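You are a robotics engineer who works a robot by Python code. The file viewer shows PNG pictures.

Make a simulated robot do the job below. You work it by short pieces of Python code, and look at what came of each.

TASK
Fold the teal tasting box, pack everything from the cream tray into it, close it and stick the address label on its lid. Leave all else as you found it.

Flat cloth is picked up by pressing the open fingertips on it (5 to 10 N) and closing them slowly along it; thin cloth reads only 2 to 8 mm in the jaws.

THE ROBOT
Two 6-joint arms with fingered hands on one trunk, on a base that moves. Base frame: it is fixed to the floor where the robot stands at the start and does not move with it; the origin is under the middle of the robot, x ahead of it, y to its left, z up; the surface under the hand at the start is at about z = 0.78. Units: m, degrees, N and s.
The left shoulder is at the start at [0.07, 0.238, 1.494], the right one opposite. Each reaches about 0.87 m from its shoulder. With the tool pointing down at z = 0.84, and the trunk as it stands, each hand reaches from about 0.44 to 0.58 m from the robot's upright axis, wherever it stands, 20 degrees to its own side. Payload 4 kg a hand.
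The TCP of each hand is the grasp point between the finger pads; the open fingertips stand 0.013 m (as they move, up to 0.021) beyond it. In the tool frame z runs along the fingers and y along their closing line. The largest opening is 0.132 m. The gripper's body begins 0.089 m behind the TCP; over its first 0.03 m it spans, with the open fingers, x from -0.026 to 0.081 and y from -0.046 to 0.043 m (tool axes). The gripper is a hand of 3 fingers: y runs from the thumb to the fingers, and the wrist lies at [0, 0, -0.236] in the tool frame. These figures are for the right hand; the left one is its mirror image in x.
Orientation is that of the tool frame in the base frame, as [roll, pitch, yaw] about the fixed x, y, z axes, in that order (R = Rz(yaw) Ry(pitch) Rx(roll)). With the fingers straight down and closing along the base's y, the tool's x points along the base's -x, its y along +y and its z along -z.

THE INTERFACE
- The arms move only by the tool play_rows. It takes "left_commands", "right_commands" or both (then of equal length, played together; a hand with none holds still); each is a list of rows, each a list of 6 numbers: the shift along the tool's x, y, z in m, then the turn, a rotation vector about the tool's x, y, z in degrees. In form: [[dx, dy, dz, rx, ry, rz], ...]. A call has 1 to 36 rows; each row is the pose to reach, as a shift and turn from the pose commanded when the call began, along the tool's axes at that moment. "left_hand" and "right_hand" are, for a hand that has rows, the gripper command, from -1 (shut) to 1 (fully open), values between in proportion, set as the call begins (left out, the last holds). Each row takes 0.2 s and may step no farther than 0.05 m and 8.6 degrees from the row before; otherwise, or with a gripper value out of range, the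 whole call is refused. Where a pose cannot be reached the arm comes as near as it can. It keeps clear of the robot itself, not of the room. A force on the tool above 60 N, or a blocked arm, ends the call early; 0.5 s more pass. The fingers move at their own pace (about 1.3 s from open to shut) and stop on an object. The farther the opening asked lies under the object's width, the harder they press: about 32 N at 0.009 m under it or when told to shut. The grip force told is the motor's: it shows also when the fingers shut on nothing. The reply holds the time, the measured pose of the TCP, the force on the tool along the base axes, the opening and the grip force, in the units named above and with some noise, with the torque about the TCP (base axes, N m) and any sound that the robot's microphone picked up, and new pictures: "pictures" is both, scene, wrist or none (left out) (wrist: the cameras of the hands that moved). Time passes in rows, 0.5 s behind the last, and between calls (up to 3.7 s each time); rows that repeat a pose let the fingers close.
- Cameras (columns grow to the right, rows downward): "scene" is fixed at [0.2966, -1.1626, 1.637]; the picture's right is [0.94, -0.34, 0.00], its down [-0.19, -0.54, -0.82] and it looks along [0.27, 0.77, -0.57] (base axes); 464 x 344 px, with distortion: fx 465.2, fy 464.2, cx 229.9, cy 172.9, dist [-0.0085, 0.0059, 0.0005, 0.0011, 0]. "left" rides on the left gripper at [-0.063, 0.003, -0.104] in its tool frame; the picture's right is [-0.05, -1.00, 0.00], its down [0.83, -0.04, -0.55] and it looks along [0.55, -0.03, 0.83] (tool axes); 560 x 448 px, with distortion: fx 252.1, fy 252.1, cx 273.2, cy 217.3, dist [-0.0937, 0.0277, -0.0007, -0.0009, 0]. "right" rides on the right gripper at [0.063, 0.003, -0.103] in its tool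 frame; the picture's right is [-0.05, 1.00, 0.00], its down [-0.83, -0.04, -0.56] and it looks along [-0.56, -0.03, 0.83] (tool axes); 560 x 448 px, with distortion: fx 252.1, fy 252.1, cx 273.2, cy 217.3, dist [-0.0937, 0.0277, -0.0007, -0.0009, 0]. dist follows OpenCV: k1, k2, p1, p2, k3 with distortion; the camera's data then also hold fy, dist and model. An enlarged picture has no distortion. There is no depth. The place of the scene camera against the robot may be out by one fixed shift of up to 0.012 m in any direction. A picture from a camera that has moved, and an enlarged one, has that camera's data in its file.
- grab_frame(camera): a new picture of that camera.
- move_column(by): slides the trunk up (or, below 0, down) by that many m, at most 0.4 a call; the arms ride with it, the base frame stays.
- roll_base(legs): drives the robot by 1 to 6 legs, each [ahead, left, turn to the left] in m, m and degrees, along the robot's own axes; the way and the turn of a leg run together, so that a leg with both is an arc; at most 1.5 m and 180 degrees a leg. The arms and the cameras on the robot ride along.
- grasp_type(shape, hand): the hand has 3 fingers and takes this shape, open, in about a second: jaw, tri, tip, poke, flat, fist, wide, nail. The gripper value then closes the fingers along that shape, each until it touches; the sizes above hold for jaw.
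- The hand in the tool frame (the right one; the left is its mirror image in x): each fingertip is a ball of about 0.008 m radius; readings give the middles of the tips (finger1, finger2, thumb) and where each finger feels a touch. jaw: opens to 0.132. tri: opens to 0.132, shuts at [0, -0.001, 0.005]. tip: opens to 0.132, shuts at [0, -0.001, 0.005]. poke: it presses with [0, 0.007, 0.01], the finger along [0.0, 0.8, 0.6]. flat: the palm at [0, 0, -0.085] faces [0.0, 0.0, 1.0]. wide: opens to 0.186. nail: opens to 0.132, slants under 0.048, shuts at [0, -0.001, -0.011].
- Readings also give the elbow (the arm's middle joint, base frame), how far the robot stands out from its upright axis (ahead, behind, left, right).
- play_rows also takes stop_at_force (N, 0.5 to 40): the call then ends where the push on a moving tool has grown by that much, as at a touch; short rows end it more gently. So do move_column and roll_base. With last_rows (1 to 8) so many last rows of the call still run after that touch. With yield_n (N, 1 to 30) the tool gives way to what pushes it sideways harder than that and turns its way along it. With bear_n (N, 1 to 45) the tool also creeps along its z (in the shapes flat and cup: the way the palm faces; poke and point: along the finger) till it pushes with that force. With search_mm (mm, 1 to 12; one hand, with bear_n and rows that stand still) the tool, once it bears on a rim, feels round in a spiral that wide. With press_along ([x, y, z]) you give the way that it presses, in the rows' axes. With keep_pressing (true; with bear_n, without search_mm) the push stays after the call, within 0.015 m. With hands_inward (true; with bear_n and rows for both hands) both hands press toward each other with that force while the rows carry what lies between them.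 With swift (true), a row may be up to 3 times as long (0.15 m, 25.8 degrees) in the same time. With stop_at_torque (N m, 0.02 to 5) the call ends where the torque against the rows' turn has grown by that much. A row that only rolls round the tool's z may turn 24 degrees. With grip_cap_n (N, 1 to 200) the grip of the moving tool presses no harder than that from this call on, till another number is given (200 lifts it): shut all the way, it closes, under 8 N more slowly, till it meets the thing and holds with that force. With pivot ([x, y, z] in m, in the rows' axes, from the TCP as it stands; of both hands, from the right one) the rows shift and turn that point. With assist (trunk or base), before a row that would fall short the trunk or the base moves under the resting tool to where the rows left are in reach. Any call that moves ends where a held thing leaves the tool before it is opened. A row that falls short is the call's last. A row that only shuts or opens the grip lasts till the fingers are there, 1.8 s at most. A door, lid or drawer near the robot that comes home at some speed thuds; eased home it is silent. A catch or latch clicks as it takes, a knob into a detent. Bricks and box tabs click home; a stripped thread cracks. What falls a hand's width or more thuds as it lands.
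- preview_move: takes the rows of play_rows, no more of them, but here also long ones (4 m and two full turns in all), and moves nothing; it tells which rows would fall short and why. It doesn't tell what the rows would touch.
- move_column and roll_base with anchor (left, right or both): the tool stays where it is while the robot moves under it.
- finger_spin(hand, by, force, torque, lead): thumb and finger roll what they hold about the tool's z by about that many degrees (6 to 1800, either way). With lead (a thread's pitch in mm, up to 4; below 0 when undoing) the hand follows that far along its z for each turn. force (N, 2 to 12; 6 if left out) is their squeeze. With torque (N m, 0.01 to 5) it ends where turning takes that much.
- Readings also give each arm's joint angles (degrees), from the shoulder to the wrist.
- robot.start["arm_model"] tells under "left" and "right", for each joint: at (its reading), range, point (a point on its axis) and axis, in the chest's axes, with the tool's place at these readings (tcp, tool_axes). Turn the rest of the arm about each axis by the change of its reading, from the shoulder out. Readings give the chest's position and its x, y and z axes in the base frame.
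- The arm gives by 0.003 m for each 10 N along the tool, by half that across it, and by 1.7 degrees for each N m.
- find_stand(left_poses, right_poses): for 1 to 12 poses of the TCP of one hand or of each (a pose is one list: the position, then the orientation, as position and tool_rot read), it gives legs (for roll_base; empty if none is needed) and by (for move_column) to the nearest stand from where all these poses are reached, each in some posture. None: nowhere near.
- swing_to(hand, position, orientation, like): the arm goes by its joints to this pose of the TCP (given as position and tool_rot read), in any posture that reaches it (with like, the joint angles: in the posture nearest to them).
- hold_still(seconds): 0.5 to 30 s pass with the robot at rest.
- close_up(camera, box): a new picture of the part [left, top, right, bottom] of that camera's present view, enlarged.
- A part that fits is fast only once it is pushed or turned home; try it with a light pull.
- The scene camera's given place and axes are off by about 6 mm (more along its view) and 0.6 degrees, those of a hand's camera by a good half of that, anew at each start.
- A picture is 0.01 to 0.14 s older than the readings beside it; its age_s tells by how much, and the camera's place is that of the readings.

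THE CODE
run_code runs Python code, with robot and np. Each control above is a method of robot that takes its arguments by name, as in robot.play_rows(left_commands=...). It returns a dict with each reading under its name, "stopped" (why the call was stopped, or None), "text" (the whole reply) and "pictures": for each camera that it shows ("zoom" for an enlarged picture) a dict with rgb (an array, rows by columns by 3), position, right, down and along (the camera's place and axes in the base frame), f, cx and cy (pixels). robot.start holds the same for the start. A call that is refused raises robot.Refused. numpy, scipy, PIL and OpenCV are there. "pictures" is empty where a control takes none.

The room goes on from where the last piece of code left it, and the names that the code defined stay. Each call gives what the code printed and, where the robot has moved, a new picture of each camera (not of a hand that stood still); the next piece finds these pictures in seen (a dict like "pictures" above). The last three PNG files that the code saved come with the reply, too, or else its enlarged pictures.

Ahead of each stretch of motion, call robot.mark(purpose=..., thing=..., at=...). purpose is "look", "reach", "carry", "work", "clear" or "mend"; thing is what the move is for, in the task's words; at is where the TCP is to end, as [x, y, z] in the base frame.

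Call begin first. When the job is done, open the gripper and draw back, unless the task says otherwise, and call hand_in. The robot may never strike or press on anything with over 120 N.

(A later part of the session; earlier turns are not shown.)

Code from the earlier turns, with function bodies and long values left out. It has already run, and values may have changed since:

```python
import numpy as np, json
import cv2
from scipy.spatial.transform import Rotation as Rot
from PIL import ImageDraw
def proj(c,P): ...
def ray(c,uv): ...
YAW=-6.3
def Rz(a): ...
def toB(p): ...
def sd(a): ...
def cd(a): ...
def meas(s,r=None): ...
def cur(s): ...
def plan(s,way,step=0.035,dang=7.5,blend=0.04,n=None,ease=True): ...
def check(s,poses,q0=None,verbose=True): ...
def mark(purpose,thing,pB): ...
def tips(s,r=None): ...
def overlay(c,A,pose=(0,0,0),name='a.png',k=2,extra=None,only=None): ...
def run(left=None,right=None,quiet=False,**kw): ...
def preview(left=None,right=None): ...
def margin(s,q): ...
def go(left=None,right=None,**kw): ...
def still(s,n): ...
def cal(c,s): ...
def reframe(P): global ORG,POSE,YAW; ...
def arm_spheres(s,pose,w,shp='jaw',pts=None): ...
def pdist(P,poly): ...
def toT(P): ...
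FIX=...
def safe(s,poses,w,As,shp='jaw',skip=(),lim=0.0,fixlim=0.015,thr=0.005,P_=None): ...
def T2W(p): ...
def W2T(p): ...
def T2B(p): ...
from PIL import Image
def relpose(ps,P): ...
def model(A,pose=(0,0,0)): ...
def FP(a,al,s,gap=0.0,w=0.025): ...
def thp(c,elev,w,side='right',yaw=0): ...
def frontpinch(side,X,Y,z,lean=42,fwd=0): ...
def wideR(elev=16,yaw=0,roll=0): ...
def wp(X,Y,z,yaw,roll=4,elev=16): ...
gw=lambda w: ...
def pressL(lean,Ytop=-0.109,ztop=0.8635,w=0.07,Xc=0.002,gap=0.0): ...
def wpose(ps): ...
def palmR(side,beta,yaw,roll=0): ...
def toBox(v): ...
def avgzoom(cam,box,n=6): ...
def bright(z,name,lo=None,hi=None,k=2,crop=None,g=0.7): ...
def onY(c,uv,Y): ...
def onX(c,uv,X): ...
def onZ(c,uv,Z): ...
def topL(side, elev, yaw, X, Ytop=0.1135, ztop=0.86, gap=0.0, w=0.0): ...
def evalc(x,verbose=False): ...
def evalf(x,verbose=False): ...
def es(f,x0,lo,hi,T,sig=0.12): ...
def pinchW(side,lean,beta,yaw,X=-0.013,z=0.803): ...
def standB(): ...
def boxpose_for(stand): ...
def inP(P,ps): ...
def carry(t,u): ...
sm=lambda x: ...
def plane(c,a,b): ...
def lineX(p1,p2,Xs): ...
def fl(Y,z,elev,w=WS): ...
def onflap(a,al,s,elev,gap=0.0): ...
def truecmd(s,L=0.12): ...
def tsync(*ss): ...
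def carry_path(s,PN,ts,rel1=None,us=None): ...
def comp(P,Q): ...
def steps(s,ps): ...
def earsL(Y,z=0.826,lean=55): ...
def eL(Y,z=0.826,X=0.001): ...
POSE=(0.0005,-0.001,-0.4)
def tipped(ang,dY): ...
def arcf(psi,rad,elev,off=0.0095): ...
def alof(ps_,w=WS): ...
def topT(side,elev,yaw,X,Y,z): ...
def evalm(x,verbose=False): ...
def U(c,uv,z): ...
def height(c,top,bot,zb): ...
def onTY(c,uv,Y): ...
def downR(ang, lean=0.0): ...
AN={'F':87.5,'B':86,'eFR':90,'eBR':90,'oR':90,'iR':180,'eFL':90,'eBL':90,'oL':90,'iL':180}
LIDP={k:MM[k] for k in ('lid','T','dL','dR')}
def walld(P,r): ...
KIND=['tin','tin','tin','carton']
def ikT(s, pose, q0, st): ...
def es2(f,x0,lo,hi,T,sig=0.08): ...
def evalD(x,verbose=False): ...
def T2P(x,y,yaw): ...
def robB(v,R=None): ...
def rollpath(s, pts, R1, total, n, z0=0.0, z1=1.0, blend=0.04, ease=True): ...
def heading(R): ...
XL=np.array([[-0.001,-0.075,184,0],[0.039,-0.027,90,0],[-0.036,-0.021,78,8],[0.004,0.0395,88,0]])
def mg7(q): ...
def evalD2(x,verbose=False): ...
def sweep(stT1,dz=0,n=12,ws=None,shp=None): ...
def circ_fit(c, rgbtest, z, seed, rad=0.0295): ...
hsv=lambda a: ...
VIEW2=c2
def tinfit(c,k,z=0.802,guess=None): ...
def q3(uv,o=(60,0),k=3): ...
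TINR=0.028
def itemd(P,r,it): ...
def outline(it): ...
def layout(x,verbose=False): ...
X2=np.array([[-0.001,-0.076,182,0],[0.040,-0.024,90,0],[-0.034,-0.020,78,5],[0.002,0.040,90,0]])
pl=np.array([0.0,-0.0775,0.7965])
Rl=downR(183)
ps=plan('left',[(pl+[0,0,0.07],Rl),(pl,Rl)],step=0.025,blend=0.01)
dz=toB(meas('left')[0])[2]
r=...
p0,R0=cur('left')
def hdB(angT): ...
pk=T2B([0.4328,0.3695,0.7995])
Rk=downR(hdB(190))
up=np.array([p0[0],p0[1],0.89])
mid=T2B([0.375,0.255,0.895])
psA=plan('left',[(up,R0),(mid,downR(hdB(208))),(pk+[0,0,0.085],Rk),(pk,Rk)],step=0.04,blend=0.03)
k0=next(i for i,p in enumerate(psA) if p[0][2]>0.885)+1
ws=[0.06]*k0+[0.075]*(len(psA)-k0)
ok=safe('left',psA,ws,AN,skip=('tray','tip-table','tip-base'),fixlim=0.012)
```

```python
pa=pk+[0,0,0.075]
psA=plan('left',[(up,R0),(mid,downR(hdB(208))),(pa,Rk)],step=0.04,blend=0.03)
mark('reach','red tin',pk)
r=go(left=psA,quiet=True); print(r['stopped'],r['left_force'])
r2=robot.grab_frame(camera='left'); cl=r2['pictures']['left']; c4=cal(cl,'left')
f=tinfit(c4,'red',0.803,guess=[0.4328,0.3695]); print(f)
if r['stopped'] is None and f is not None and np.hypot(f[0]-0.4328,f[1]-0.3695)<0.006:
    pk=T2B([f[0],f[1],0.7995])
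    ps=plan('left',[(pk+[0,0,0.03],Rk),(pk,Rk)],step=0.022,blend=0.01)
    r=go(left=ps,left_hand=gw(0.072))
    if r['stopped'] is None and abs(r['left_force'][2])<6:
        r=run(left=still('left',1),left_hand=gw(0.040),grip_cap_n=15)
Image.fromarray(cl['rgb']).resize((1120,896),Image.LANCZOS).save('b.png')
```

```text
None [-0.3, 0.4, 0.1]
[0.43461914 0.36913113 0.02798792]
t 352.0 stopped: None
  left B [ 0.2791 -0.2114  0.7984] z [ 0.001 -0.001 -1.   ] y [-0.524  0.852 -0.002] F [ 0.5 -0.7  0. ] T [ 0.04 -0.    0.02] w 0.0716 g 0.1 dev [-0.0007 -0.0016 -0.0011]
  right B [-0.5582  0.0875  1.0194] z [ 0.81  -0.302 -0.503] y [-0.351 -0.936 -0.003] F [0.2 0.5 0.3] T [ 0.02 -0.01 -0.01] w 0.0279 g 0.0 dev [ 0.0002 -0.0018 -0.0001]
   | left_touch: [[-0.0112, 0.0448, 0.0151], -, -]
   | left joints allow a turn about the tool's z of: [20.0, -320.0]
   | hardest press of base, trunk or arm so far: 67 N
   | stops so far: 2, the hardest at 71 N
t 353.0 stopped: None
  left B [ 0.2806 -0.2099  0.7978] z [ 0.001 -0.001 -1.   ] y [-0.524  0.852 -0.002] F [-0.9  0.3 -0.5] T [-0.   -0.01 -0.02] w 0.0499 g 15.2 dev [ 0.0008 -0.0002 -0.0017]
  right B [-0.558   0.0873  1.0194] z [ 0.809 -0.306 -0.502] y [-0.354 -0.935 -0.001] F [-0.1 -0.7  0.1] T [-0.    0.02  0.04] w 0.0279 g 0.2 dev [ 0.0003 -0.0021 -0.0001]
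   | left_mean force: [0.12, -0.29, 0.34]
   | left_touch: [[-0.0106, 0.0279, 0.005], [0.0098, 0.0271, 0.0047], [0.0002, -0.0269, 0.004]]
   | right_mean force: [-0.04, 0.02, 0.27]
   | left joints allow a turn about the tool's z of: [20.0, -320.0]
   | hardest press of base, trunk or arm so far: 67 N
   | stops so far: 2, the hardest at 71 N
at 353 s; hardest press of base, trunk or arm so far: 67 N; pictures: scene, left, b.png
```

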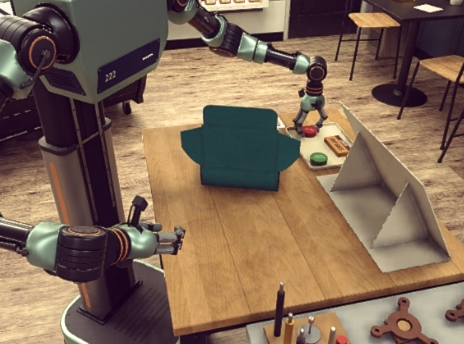

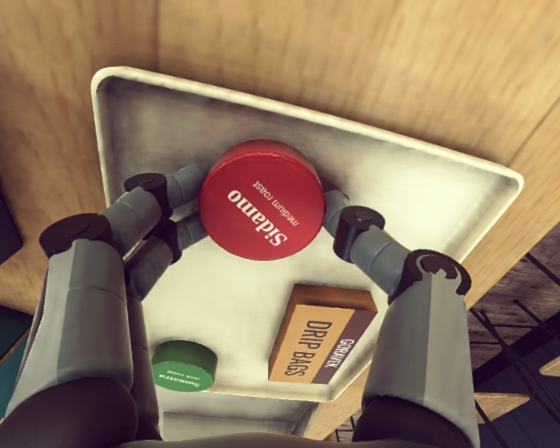

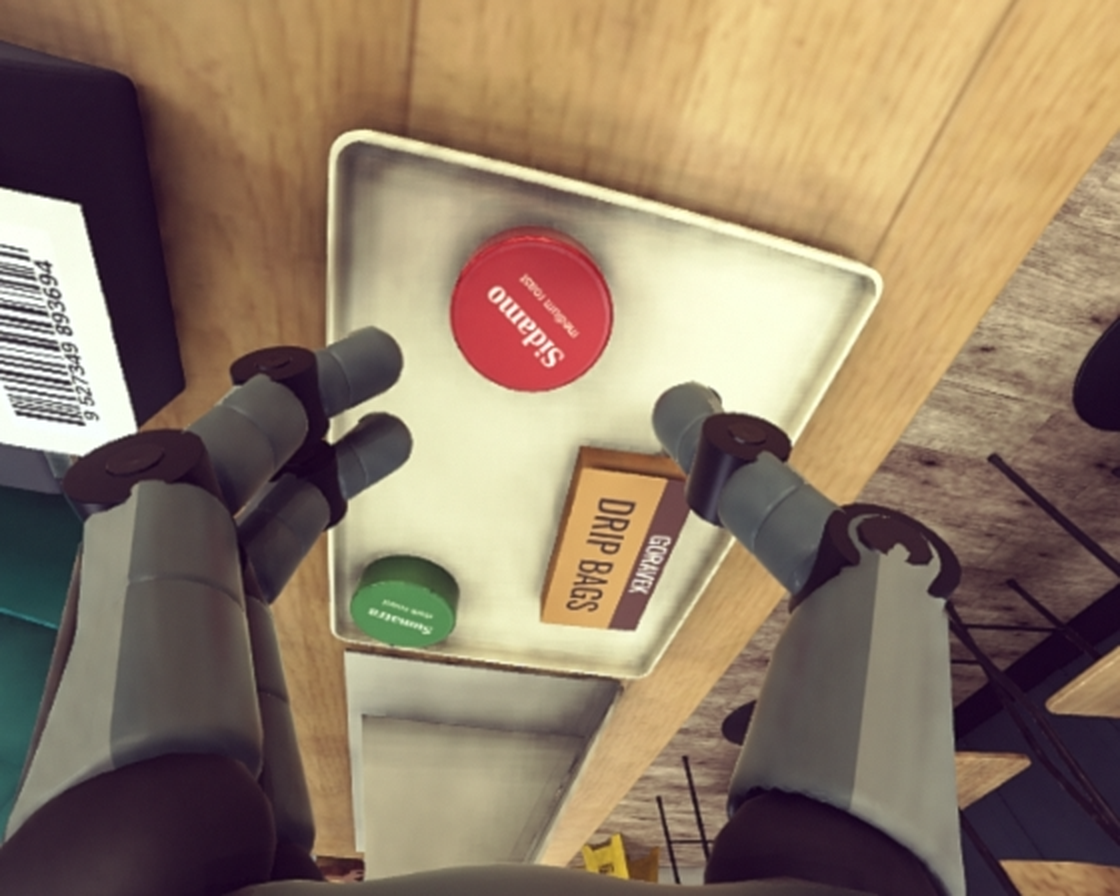

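```python
p0,R0=cur('left'); R1=downR(90); pa=np.array([0.040,-0.025,0.886])
mid=T2B([0.375,0.262,0.892])
ps=plan('left',[(p0+[0,0,0.06],R0),(mid,downR(110)),(pa,R1)],step=0.042,blend=0.04)
ok=safe('left',ps,0.05,AN,skip=('tray','tip-table'),fixlim=0.012)
print(len(ps),ok); print(np.array([toT(p[0]) for p in ps]).round(3))
if ok:
    mark('carry','red tin into the box',pa)
    r=go(left=ps)
    r=robot.grab_frame(camera='left'); cl=r['pictures']['left']; c5=cal(cl,'left'); overlay(c5,AN,POSE,'a.png',2)
    print('orange in box',toB(T2W(np.r_[tinfit(c5,'orange',0.802,guess=toT([-0.002,-0.076,0.8]))[:2],0.8])))
```

```text
left rows 11 min margin 13.1 err 0.0000 jump 8 end q [ -22.   41.  131.   38. -100. -133.]
11 True
[[0.435 0.369 0.82 ]
 [0.432 0.364 0.856]
 [0.415 0.334 0.87 ]
 [0.397 0.301 0.88 ]
 [0.377 0.269 0.89 ]
 [0.342 0.254 0.891]
 [0.305 0.245 0.89 ]
 [0.268 0.236 0.889]
 [0.23  0.227 0.888]
 [0.193 0.219 0.887]
 [0.175 0.214 0.886]]
t 356.4 stopped: None
  left B [ 0.0413 -0.0287  0.884 ] z [ 0.003 -0.002 -1.   ] y [-0.002  1.    -0.002] F [-0.2  0.6 -0.4] T [ 0.01 -0.03 -0.02] w 0.0497 g 14.8 dev [ 0.0013 -0.0037 -0.002 ]
  right B [-0.5581  0.0892  1.0202] z [ 0.809 -0.306 -0.502] y [-0.354 -0.935 -0.001] F [-0.3 -0.6  0.8] T [ 0.01 -0.    0.01] w 0.0279 g 0.0 dev [ 0.0003 -0.0002  0.0007]
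   | left_touch: [[-0.0098, 0.0279, 0.0053], [0.0099, 0.0271, 0.0051], [-0.0007, -0.0271, 0.0038]]
   | left joints allow a turn about the tool's z of: [30.0, -300.0]
   | hardest press of base, trunk or arm so far: 67 N
   | stops so far: 2, the hardest at 71 N
orange in box [ 0.10567706 -0.03634172  0.8       ]
at 356 s; hardest press of base, trunk or arm so far: 67 N; pictures: scene, left, a.png
```

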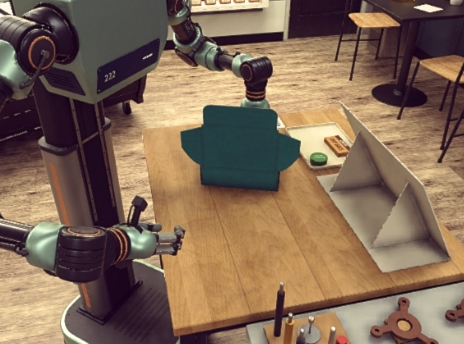

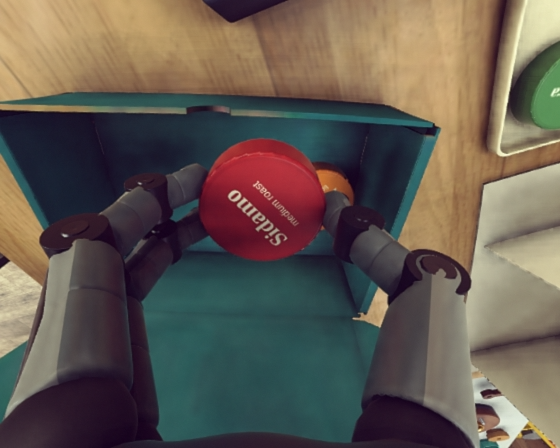

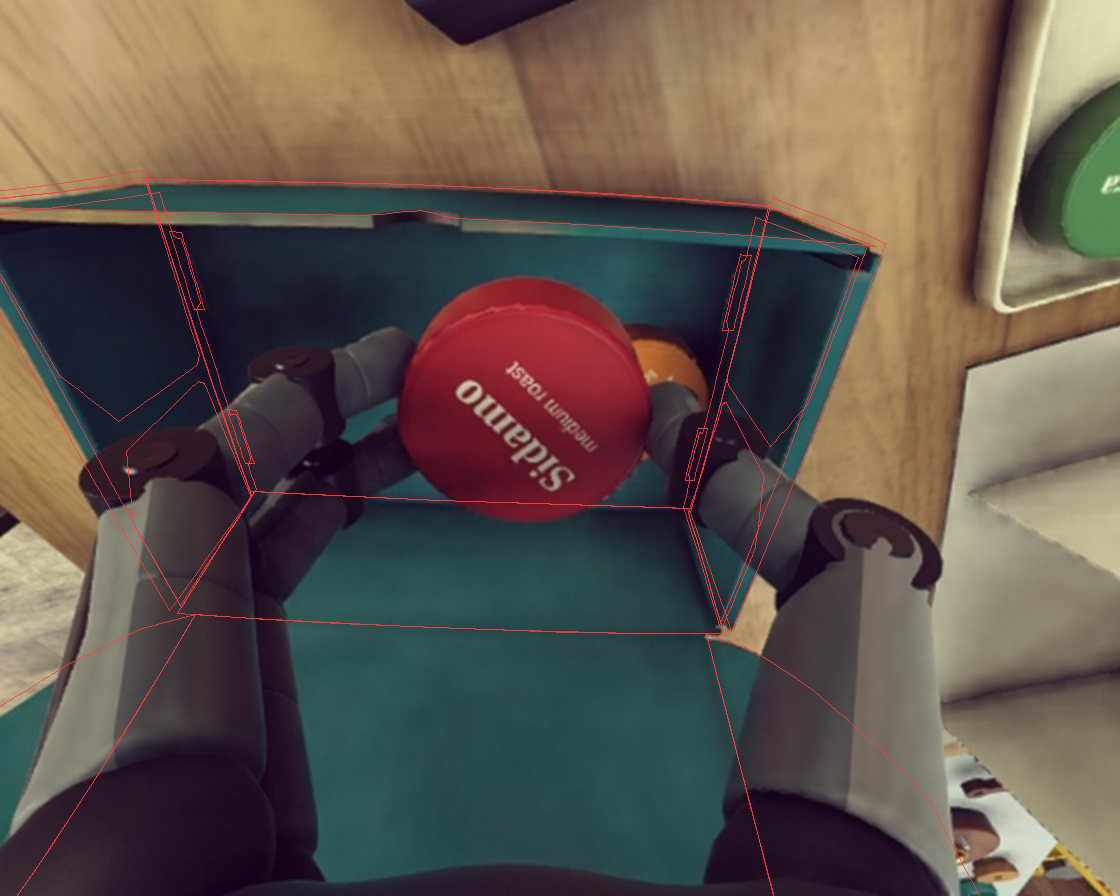

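```python
pl=np.array([0.0375,-0.0235,0.7988]); Rl=downR(90)
ps=plan('left',[(pl+[0,0,0.07],Rl),(pl,Rl)],step=0.024,blend=0.01)
print(len(ps),safe('left',ps,0.05,AN,skip=('tip-base','tip-table')))
mark('carry','red tin into the box',pl)
r=go(left=ps)
dz=toB(meas('left')[0])[2]
if r['stopped'] is None and dz<0.8005 and r['left_force'][2]<8:
    mark('clear','red tin',pl)
    r=run(left=still('left',1),left_hand=gw(0.059))
```

```text
left rows 5 min margin 14.8 err 0.0000 jump 4 end q [ -23.   26.  118.   24.  -92. -148.]
5 True
t 358.5 stopped: None
  left B [ 0.0395 -0.0244  0.799 ] z [ 0.003 -0.002 -1.   ] y [-0.002  1.    -0.002] F [-0.3 -0.1 -0.2] T [-0.01 -0.02 -0.02] w 0.0497 g 14.8 dev [ 0.002  -0.0009  0.0002]
  right B [-0.5584  0.0891  1.0201] z [ 0.809 -0.306 -0.502] y [-0.354 -0.935 -0.001] F [ 0.1 -0.5 -0.9] T [ 0.   -0.02  0.02] w 0.0279 g 0.0 dev [ 0.     -0.0002  0.0006]
   | left_touch: [[-0.0104, 0.0284, 0.0053], [0.0098, 0.0275, 0.0049], [0.0003, -0.027, 0.0042]]
   | left joints allow a turn about the tool's z of: [20.0, -320.0]
   | hardest press of base, trunk or arm so far: 67 N
   | stops so far: 2, the hardest at 71 N
t 359.5 stopped: None
  left B [ 0.0394 -0.0243  0.7992] z [ 0.003 -0.002 -1.   ] y [-0.002  1.    -0.002] F [-0.1  0.3 -0.4] T [ 0.01 -0.03  0.  ] w 0.0579 g 0.0 dev [ 0.0019 -0.0008  0.0004]
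  right B [-0.5584  0.0891  1.0201] z [ 0.809 -0.306 -0.502] y [-0.354 -0.935 -0.001] F [0.5 0.1 0.4] T [0.   0.04 0.02] w 0.0279 g 0.1 dev [ 0.     -0.0002  0.0006]
   | left_mean force: [0.25, -0.09, -0.3]
   | right_mean force: [-0.36, -0.09, 0.08]
   | left joints allow a turn about the tool's z of: [20.0, -320.0]
   | hardest press of base, trunk or arm so far: 67 N
   | stops so far: 2, the hardest at 71 N
at 360 s; hardest press of base, trunk or arm so far: 67 N; pictures: scene, left
```

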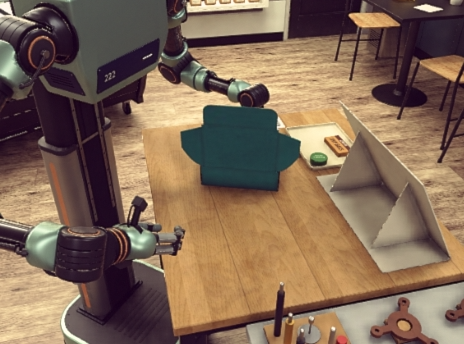

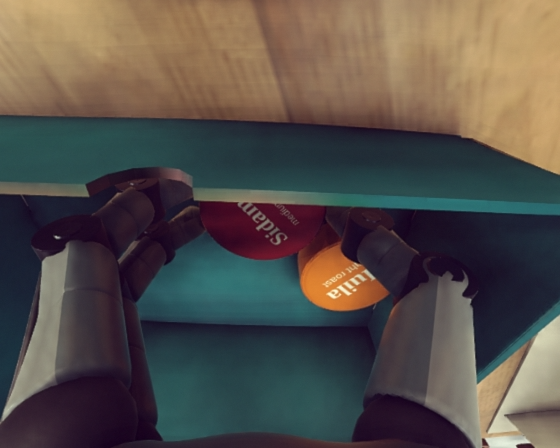

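```python
# tin height from the in-hand picture c5
I=Image.fromarray(c5['rgb']).crop((190,125,340,275)).resize((900,900),Image.BICUBIC); I.save('a.png')
# top-down rectification of VIEW2 at rim height
def rect(c,x0,x1,y0,y1,z,ppm=5000,name='b.png'):
    xs=np.arange(x0,x1,1/ppm); ys=np.arange(y1,y0,-1/ppm); X,Y=np.meshgrid(xs,ys)
    uv=proj(c,T2W(np.c_[X.ravel(),Y.ravel(),np.full(X.size,z)])).astype(np.float32).reshape(X.shape+(2,))
    im=cv2.remap(c['rgb'].astype(np.uint8),uv[...,0],uv[...,1],cv2.INTER_CUBIC); I=Image.fromarray(im); D=ImageDraw.Draw(I,'RGBA')
    for x in np.arange(np.ceil(x0*100)/100,x1,0.01): D.line([((x-x0)*ppm,0),((x-x0)*ppm,I.height)],fill=(0,0,255,70)); D.text(((x-x0)*ppm+2,2),'%.2f'%x,fill=(0,0,255,255))
    for y in np.arange(np.ceil(y0*100)/100,y1,0.01): D.line([(0,(y1-y)*ppm),(I.width,(y1-y)*ppm)],fill=(0,0,255,70)); D.text((2,(y1-y)*ppm+2),'%.2f'%y,fill=(0,0,255,255))
    I.save(name)
rect(VIEW2,0.345,0.565,0.13,0.33,0.793,name='b.png')
rect(c4,0.345,0.565,0.13,0.33,0.793,name='c.png')
```

```text
at 360 s; hardest press of base, trunk or arm so far: 67 N; pictures: a.png, b.png, c.png
```

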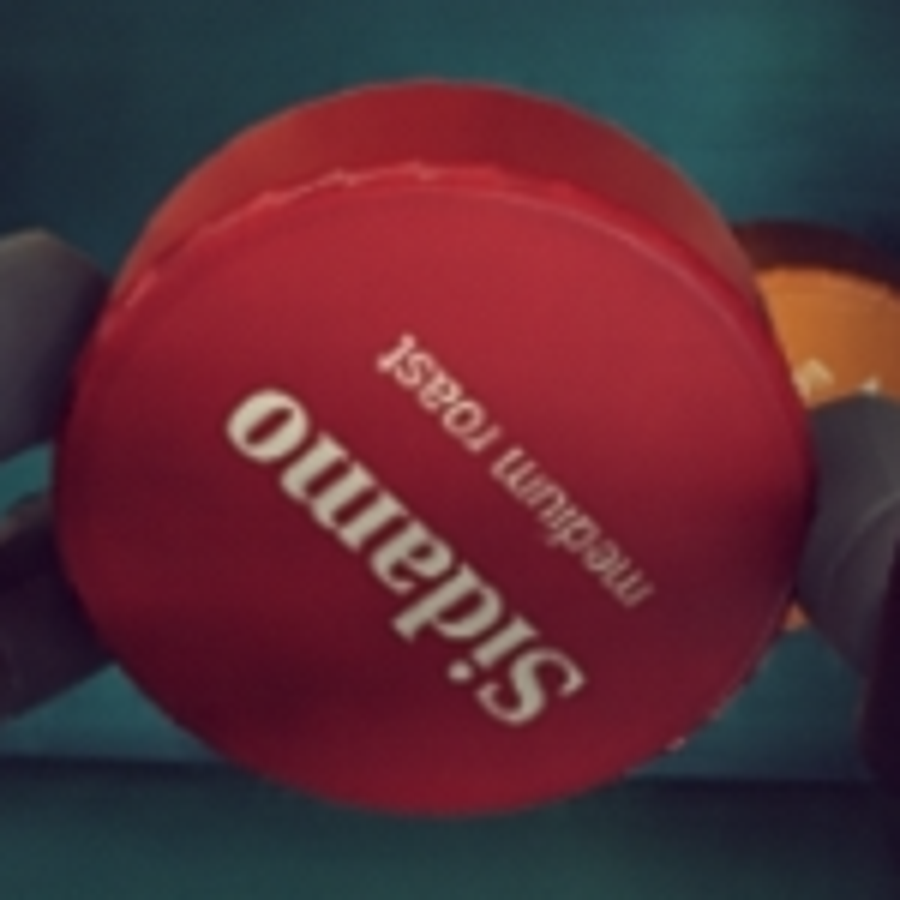

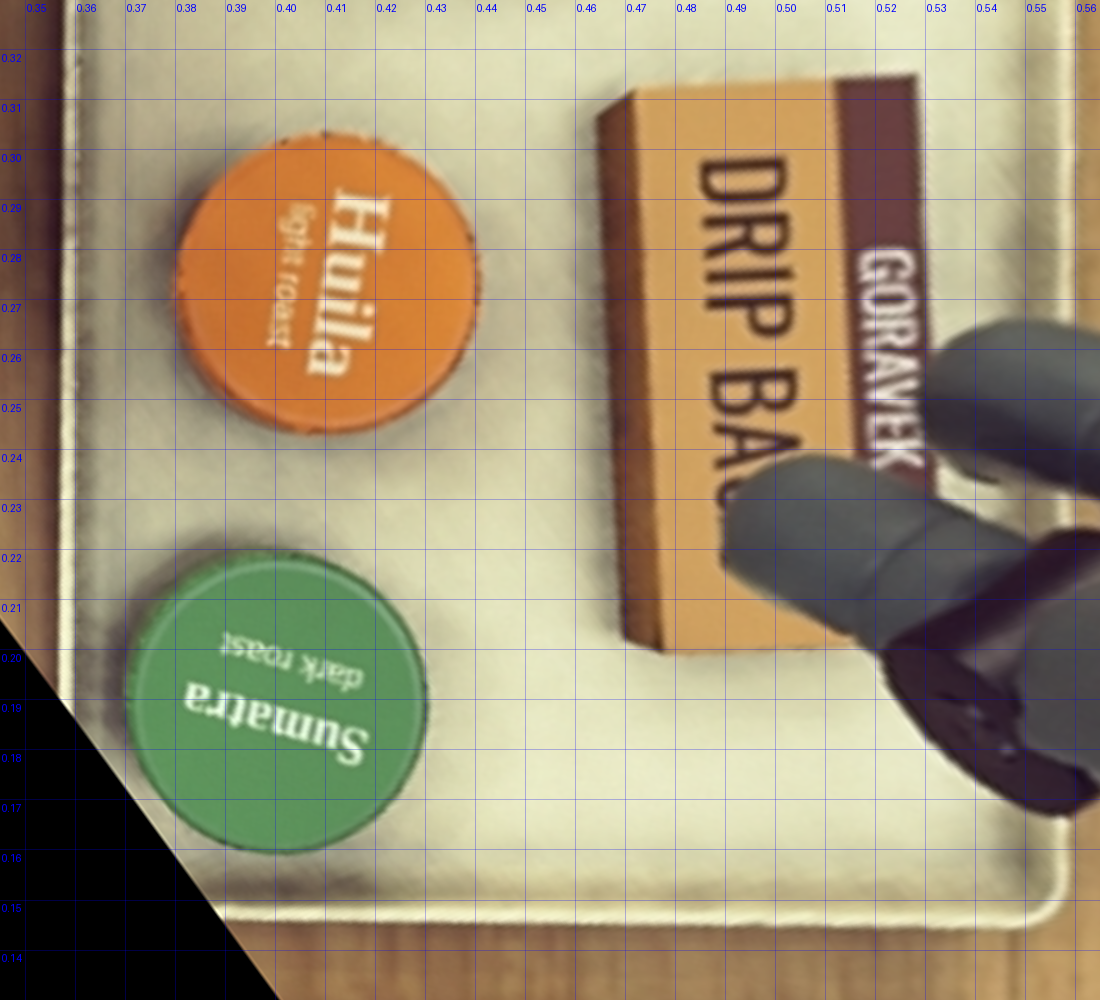

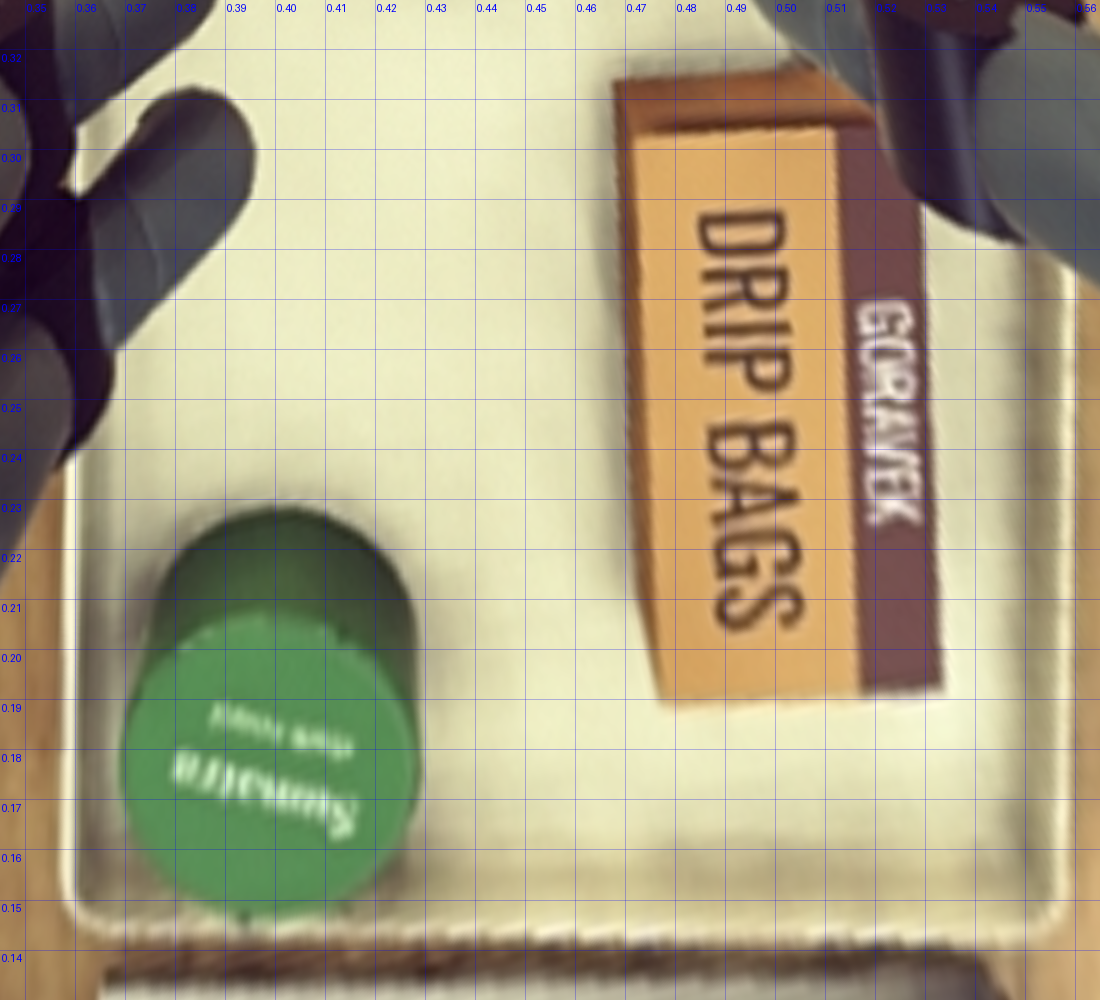

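```python
tsync('left'); p0,R0=cur('left'); print(p0)
hg=hdB(320)%360; Rk=downR(hg,5); G=np.array([0.3990,0.1917]); 
pk=T2B(np.r_[G+0.002*np.array([0.64,0.77])-0.002*np.array([cd(320),sd(320)]),0.8025]); pa=pk+[0,0,0.06]
up=np.array([p0[0]-0.002,p0[1],0.892])
psA=rollpath('left',[up,np.r_[pk[:2],0.895],pa],Rk,hg-90,13,z0=0.2,z1=0.97,blend=0.03)
print(steps('left',psA)); ok=safe('left',psA,0.06,AN,skip=('tray','tip-table','tip-base'),fixlim=0.012); print(ok)
for p in psA: print(p[0].round(3),round(heading(p[1])%360))
```

```text
[ 0.0376128  -0.02387296  0.79903333]
(np.float64(0.029), np.float64(19.4))
left rows 13 min margin 13.2 err 0.0000 jump 17 end q [ 14.  33.  84.  27. -99.  -2.]
   BAD 10 m13.2 {'fc2-sign': 11.0} {}
   BAD 11 m14.8 {'cam-sign': 8.4} {}
   BAD 12 m16.1 {'cam-sign': 0.1} {}
False
[ 0.037 -0.024  0.814] 90
[ 0.037 -0.024  0.842] 90
[ 0.036 -0.024  0.871] 94
[ 0.04  -0.036  0.892] 107
[ 0.048 -0.063  0.893] 123
[ 0.057 -0.09   0.893] 140
[ 0.065 -0.117  0.893] 159
[ 0.074 -0.145  0.894] 178
[ 0.082 -0.171  0.894] 197
[ 0.091 -0.199  0.894] 215
[ 0.099 -0.225  0.895] 232
[ 0.104 -0.241  0.876] 245
[ 0.104 -0.241  0.862] 252
at 360 s; hardest press of base, trunk or arm so far: 67 N; pictures: scene
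```

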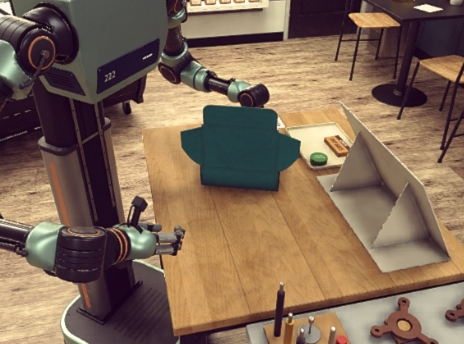

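```python
sc=cal(robot.grab_frame(camera='scene')['pictures']['scene'],'scene')
def onT(c,uv,ax,val):
    o=W2T(c['position']); d=ray(c,uv)[0]@Rz(-6.3); return o+d*(val-o[ax])/d[ax]
s3=lambda uv:((uv[0]+.5)/3-.5,(uv[1]+.5)/3-.5)
print('top far',onT(sc,s3((1022,303)),1,0.118),'top near',onT(sc,s3((1266,552)),1,-0.305),'bottom near',onT(sc,s3((1350,773)),2,0.783),'plate near',onT(sc,s3((1150,815)),2,0.783),'plate far',onT(sc,s3((951,530)),2,0.783))
g1=onT(sc,s3((995,573)),2,0.783); g2=onT(sc,s3((1115,742)),2,0.783); print('gusset feet',g1,g2,'tops',onT(sc,s3((1078,395)),1,g1[1]),onT(sc,s3((1226,547)),1,g2[1]))
```

```text
top far [0.40797145 0.118      1.04310839] top near [ 0.40561316 -0.305       1.04721873] bottom near [ 0.55994674 -0.29877228  0.783     ] plate near [ 0.3698535  -0.30379036  0.783     ] plate far [0.36421845 0.11548496 0.783     ]
gusset feet [0.37913847 0.03410255 0.783     ] [ 0.38227916 -0.21859123  0.783     ] tops [0.43576039 0.03410255 0.98426875] [ 0.44041248 -0.21859123  0.98474882]
at 360 s; hardest press of base, trunk or arm so far: 67 N; pictures: none, as the robot has not moved
```

```python
SIGN={'board':np.array([[0.56,0.118,0.783],[0.407,0.118,1.047],[0.407,-0.305,1.047],[0.56,-0.305,0.783]]),
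 'g1':np.array([[0.379,0.034,0.783],[0.44,0.034,0.985],[0.56,0.034,0.783]]),'g2':np.array([[0.379,-0.219,0.783],[0.44,-0.219,0.985],[0.56,-0.219,0.783]])}
FIX['sign']=([0.362,-0.305,0.78],[0.56,0.118,0.785])
def signd(s,ps,w,q0=None):
    o=check(s,ps,q0=q0,verbose=False); out=[]
    for p,(q,pts) in zip(ps,o):
        n,P,r=arm_spheres(s,p,w,'jaw',pts); d=np.min([pdist(toT(P),v)-r for v in SIGN.values()],0); out.append((round(d.min()*1000),n[d.argmin()]))
    return out
qg=[14,33,0,84,27,-99,-2]
for ln in (5,0,-2,-4,-6):
    R_=downR(hg,ln); print(ln,signd('left',[(pk+[0,0,z_],R_) for z_ in (0.09,0.06,0.03,0)],0.06,qg))
q3_=[-23,26,0,118,24,-92,-148]
for X,ang,ln in ((-0.034,78,0),(-0.034,78,2),(-0.034,78,4),(-0.031,75,0),(-0.031,75,2),(-0.032,76,3)):
    out=[]
    for z_ in (0.89,0.85,0.801):
        ps_=(np.array([X,-0.020,z_]),downR(ang,ln)); o=check('left',[ps_],q0=q3_,verbose=False)[0]; n,P,r_=arm_spheres('left',ps_,0.058,'jaw',o[1]); M=model(AN)
        d=np.min([pdist(P,M[k])-r_ for k in ('lid','T','dL','dR','B')],0); out.append((round(d.min()*1000),n[d.argmin()],round(margin('left',o[0]),1)))
    print(X,ang,ln,out,'T1 %.1f'%(itemd(P,r_,('tin',np.array([-0.002,-0.076])))*1000),'T2 %.1f'%(itemd(P,r_,('tin',np.array([0.0394,-0.0223])))*1000))
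```

```text
5 [(32, 'palm'), (28, 'wrist'), (13, 'wrist'), (10, 'wrist')]
0 [(33, 'fc2'), (36, 'wrist'), (21, 'wrist'), (18, 'wrist')]
-2 [(33, 'fc2'), (40, 'wrist'), (26, 'wrist'), (22, 'wrist')]
-4 [(34, 'fc2'), (44, 'wrist'), (31, 'wrist'), (28, 'wrist')]
-6 [(34, 'fc2'), (45, 'fc2'), (36, 'wrist'), (33, 'wrist')]
-0.034 78 0 [(6, 'abox', 0.0), (0, 'wrist', 5.1), (-5, 'wrist', 3.4)] T1 7.1 T2 28.4
-0.034 78 2 [(10, 'abox', 0.0), (8, 'abox', 7.4), (3, 'wrist', 4.8)] T1 7.2 T2 28.5
-0.034 78 4 [(15, 'abox', 1.9), (12, 'abox', 8.9), (9, 'abox', 6.1)] T1 7.0 T2 28.7
-0.031 75 0 [(9, 'abox', 0.0), (3, 'wrist', 2.7), (-2, 'wrist', 0.8)] T1 6.4 T2 23.9
-0.031 75 2 [(14, 'abox', 0.3), (11, 'wrist', 5.0), (6, 'wrist', 2.2)] T1 6.5 T2 24.0
-0.032 76 3 [(15, 'abox', 1.1), (12, 'abox', 6.9), (9, 'abox', 3.7)] T1 6.7 T2 25.6
at 360 s; hardest press of base, trunk or arm so far: 67 N; pictures: none, as the robot has not moved
```

```python
Rk=downR(hg,-1); pa=pk+[0,0,0.055]
psA=rollpath('left',[up,np.r_[pk[:2]+[0.005,0.008],0.895],pa],Rk,hg-90,13,z0=0.2,z1=0.95,blend=0.03)
print(steps('left',psA)); ok=safe('left',psA,0.06,AN,skip=('tray','tip-table','tip-base'),fixlim=0.012); sd_=signd('left',psA,0.06); print(ok,min(sd_))
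if ok and min(sd_)[0]>15:
    mark('reach','green tin',pk)
    r=go(left=psA,swift=True) if False else run(left=psA,swift=True)
    r2=robot.grab_frame(camera='left'); cl=r2['pictures']['left']; c6=cal(cl,'left')
    print(tinfit(c6,'green',0.804,guess=G)); rect(c6,0.335,0.465,0.125,0.255,0.795,ppm=7000,name='b.png')
    print(toT(toB(meas('left')[0])))
```

```text
Traceback (most recent call last):
  File "code251", line 3, in <module>
    psA=rollpath('left',[up,np.r_[pk[:2]+[0.005,0.008],0.895],pa],Rk,hg-90,13,z0=0.2,z1=0.95,blend=0.03)
  File "code225", line 3, in rollpath
    p0,R0=cur(s); ps=plan(s,[(p,R0) for p in pts],n=n,blend=blend,ease=ease); S=Slerp([0,1],Rot.from_matrix([R0,Rz(-total)@R1])); out=[]
                     ~~~~^^^^^^^^^^^^^^^^^^^^^^^^^^^^^^^^^^^^^^^^^^^^^^^^^^^
  File "code13", line 46, in plan
    P,Rs=dense([cur(s)]+[(np.array(p,float),R) for p,R in way],blend)
         ~~~~~^^^^^^^^^^^^^^^^^^^^^^^^^^^^^^^^^^^^^^^^^^^^^^^^^^^^^^^
  File "code13", line 35, in dense
    n=max(1,int(np.ceil(max(np.linalg.norm(b-a)/0.001,ang(Ra,Rb)/0.2))))
                                                      ~~~^^^^^^^
TypeError: 'int' object is not callable
at 360 s; hardest press of base, trunk or arm so far: 67 N; pictures: none, as the robot has not moved
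```

```python
def ang(Ra,Rb): return float(np.degrees(Rot.from_matrix(Ra.T@Rb).magnitude()))
psA=rollpath('left',[up,np.r_[pk[:2]+[0.005,0.008],0.895],pa],Rk,hg-90,13,z0=0.2,z1=0.95,blend=0.03)
print(steps('left',psA)); ok=safe('left',psA,0.06,AN,skip=('tray','tip-table','tip-base'),fixlim=0.012); sd_=signd('left',psA,0.06); print(ok,min(sd_))
if ok and min(sd_)[0]>15:
    mark('reach','green tin',pk)
    r=run(left=psA,swift=True)
    r2=robot.grab_frame(camera='left'); cl=r2['pictures']['left']; c6=cal(cl,'left')
    print(tinfit(c6,'green',0.804,guess=G)); rect(c6,0.335,0.465,0.125,0.255,0.795,ppm=7000,name='b.png')
    print(toT(toB(meas('left')[0])))
```

```text
(np.float64(0.029), np.float64(19.9))
left rows 13 min margin 13.6 err 0.0000 jump 17 end q [ 14.  35.  81.  35. -97.  -3.]
True (35, 'wrist')
t 362.6 stopped: None
  left B [ 0.1057 -0.2426  0.86  ] z [-0.015  0.005 -1.   ] y [-0.316 -0.949  0.   ] F [ 0.6 -0.6  0.5] T [0.03 0.04 0.02] w 0.0589 g 0.1 dev [ 0.0014 -0.0019  0.0025]
  right B [-0.5579  0.0892  1.0203] z [ 0.809 -0.306 -0.502] y [-0.354 -0.935 -0.001] F [-0.2  0.8 -0.1] T [-0.03 -0.01  0.  ] w 0.0279 g 0.0 dev [ 0.0005 -0.0002  0.0008]
   | left joints allow a turn about the tool's z of: [170.0, -170.0]
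   | hardest press of base, trunk or arm so far: 67 N
   | stops so far: 2, the hardest at 71 N
[0.39936869 0.19288349 0.02791984]
[0.40100345 0.19518255 0.86      ]
at 363 s; hardest press of base, trunk or arm so far: 67 N; pictures: scene, left, b.png
```

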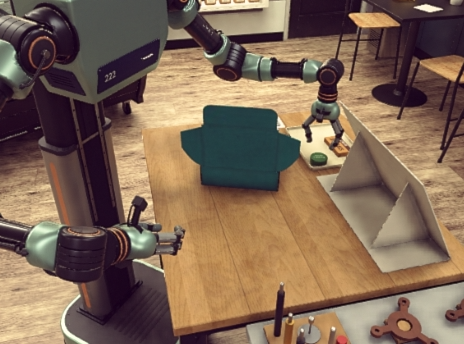

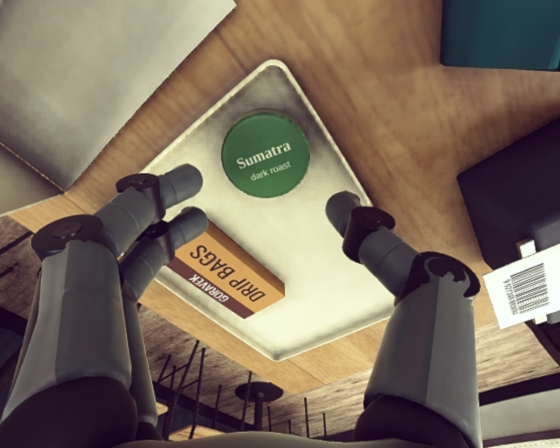

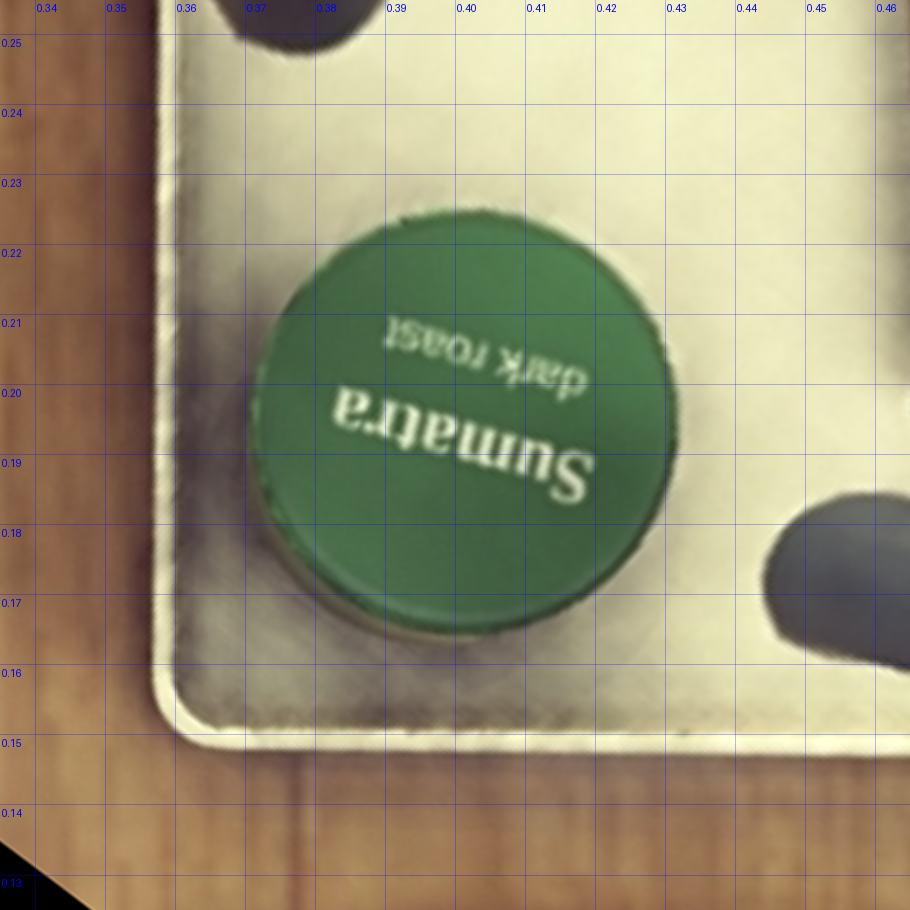

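```python
pk=T2B([0.3990,0.1956,0.8015])
ps=plan('left',[(pk+[0,0,0.03],Rk),(pk,Rk)],step=0.016,blend=0.01)
mark('reach','green tin',pk)
r=go(left=ps); print(toT(tips('left')).round(4))
if r['stopped'] is None and abs(r['left_force'][2])<4:
    r=run(left=still('left',1),left_hand=gw(0.040),grip_cap_n=15); print(r['left_fingertips'])
```

```text
t 364.0 stopped: None
  left B [ 0.1058 -0.241   0.8011] z [-0.016  0.007 -1.   ] y [-0.312 -0.95  -0.002] F [ 0.1 -0.3 -1.3] T [ 0.02  0.02 -0.02] w 0.0589 g 0.0 dev [ 0.0004 -0.0005 -0.0004]
  right B [-0.558   0.0889  1.0202] z [ 0.809 -0.306 -0.502] y [-0.354 -0.935 -0.001] F [ 0.5 -0.1  0.2] T [-0.02 -0.   -0.02] w 0.0279 g 0.1 dev [ 0.0004 -0.0005  0.0007]
   | left joints allow a turn about the tool's z of: [160.0, -170.0]
   | hardest press of base, trunk or arm so far: 67 N
   | stops so far: 2, the hardest at 71 N
[[0.4209 0.163  0.7968]
 [0.4353 0.1813 0.7956]
 [0.3699 0.2202 0.7967]]
t 364.9 stopped: None
  left B [ 0.1057 -0.2409  0.8011] z [-0.014  0.007 -1.   ] y [-0.317 -0.948 -0.002] F [ 0.   0.  -0.2] T [0.01 0.02 0.06] w 0.0495 g 14.7 dev [ 0.0003 -0.0004 -0.0004]
  right B [-0.558   0.089   1.0202] z [ 0.809 -0.306 -0.502] y [-0.354 -0.935 -0.001] F [0.2 0.7 0.7] T [-0.02 -0.    0.  ] w 0.0279 g 0.2 dev [ 0.0003 -0.0004  0.0007]
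   | left_mean force: [-0.04, 0.18, 0.04]
   | left_touch: [[-0.0108, 0.0284, 0.0062], [0.0082, 0.025, 0.0056], [-0.0006, -0.028, 0.0052]]
   | right_mean force: [0.03, -0.1, -0.21]
   | left joints allow a turn about the tool's z of: [160.0, -170.0]
   | hardest press of base, trunk or arm so far: 67 N
   | stops so far: 2, the hardest at 71 N
[[-0.0126, 0.0339, 0.0056], [0.012, 0.0312, 0.0049], [0.0005, -0.0347, 0.0043]]
at 365 s; hardest press of base, trunk or arm so far: 67 N; pictures: scene, left
```

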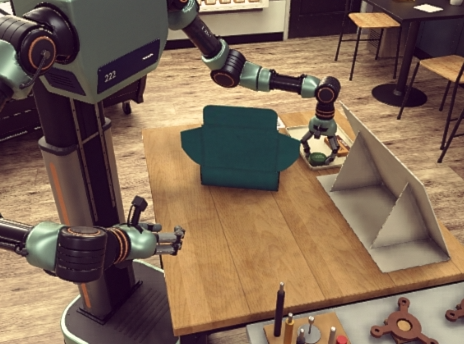

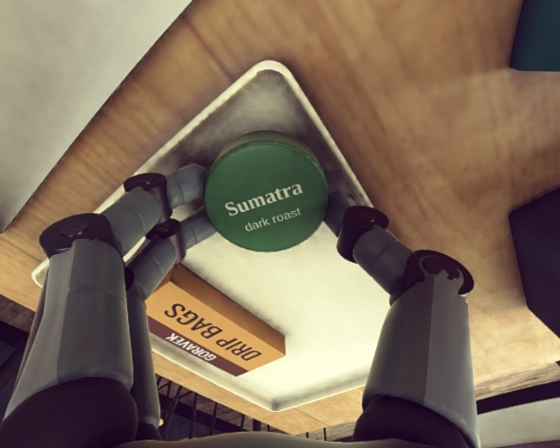

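```python
p0,R0=cur('left'); R1=downR(80,5); pa=np.array([-0.030,-0.018,0.886])
ps=rollpath('left',[p0+[0.004,0.004,0.092],np.array([0.03,-0.07,0.895]),pa],R1,80-hg,14,z0=0.12,z1=0.9,blend=0.04)
print(steps('left',ps)); ok=safe('left',ps,0.05,AN,skip=('tray','tip-table','tip-base'),fixlim=0.012,thr=0.015); sd_=signd('left',ps,0.05); print(ok,min(sd_))
for p in ps: print(p[0].round(3),round(heading(p[1])%360))
print(preview(left=ps)['text'])
```

```text
(np.float64(0.027), np.float64(18.8))
left rows 14 min margin 4.5 err 0.0000 jump 15 end q [ -16.   18.  130.   24. -111. -155.]
True (22, 'wrist')
[ 0.106 -0.24   0.815] 252
[ 0.107 -0.239  0.842] 248
[ 0.108 -0.238  0.869] 236
[ 0.105 -0.228  0.892] 222
[ 0.094 -0.204  0.894] 205
[ 0.082 -0.18   0.894] 187
[ 0.071 -0.156  0.894] 168
[ 0.059 -0.131  0.894] 150
[ 0.048 -0.107  0.895] 131
[ 0.036 -0.083  0.895] 114
[ 0.02  -0.062  0.893] 99
[-0.    -0.044  0.89 ] 86
[-0.02  -0.026  0.887] 80
[-0.03  -0.018  0.886] 80
every row is in reach
left fingertips at the last pose, as now bent (base frame): [[0.725, -0.03, 0.88], [0.713, -0.051, 0.882], [0.772, -0.082, 0.882]]
at 365 s; hardest press of base, trunk or arm so far: 67 N; pictures: scene
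```

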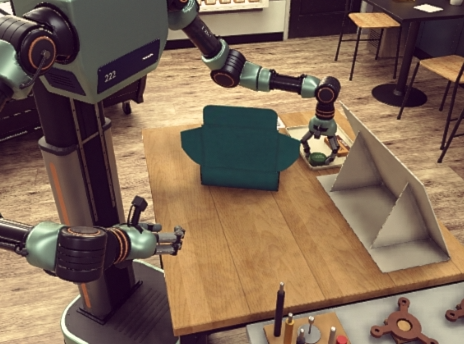

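```python
mark('carry','green tin into the box',pa)
r=run(left=ps,swift=True)
r2=robot.grab_frame(camera='left'); cl=r2['pictures']['left']; c7=cal(cl,'left'); overlay(c7,AN,POSE,'a.png',2)
print(r['left_joint angles'])
```

```text
t 368.3 stopped: None
  left B [-0.0319 -0.0174  0.885 ] z [-0.082  0.018 -0.996] y [0.172 0.985 0.003] F [ 0.2 -0.4 -0.1] T [-0.03 -0.04  0.  ] w 0.0485 g 15.3 dev [-0.0019  0.0006 -0.001 ]
  right B [-0.5583  0.0892  1.0202] z [ 0.809 -0.306 -0.502] y [-0.354 -0.935 -0.001] F [-0.3  0.4  0.6] T [ 0.01 -0.03  0.01] w 0.0279 g 0.1 dev [ 0.0001 -0.0002  0.0007]
   | left_touch: [[-0.011, 0.029, 0.0054], [0.0091, 0.0258, 0.005], [-0.0006, -0.0271, 0.0034]]
   | left joints allow a turn about the tool's z of: [10.0, -320.0]
   | hardest press of base, trunk or arm so far: 67 N
   | stops so far: 2, the hardest at 71 N
[-16.6, 18.5, 0.0, 131.0, 24.1, -110.3, -154.4]
at 368 s; hardest press of base, trunk or arm so far: 67 N; pictures: scene, left, a.png
```

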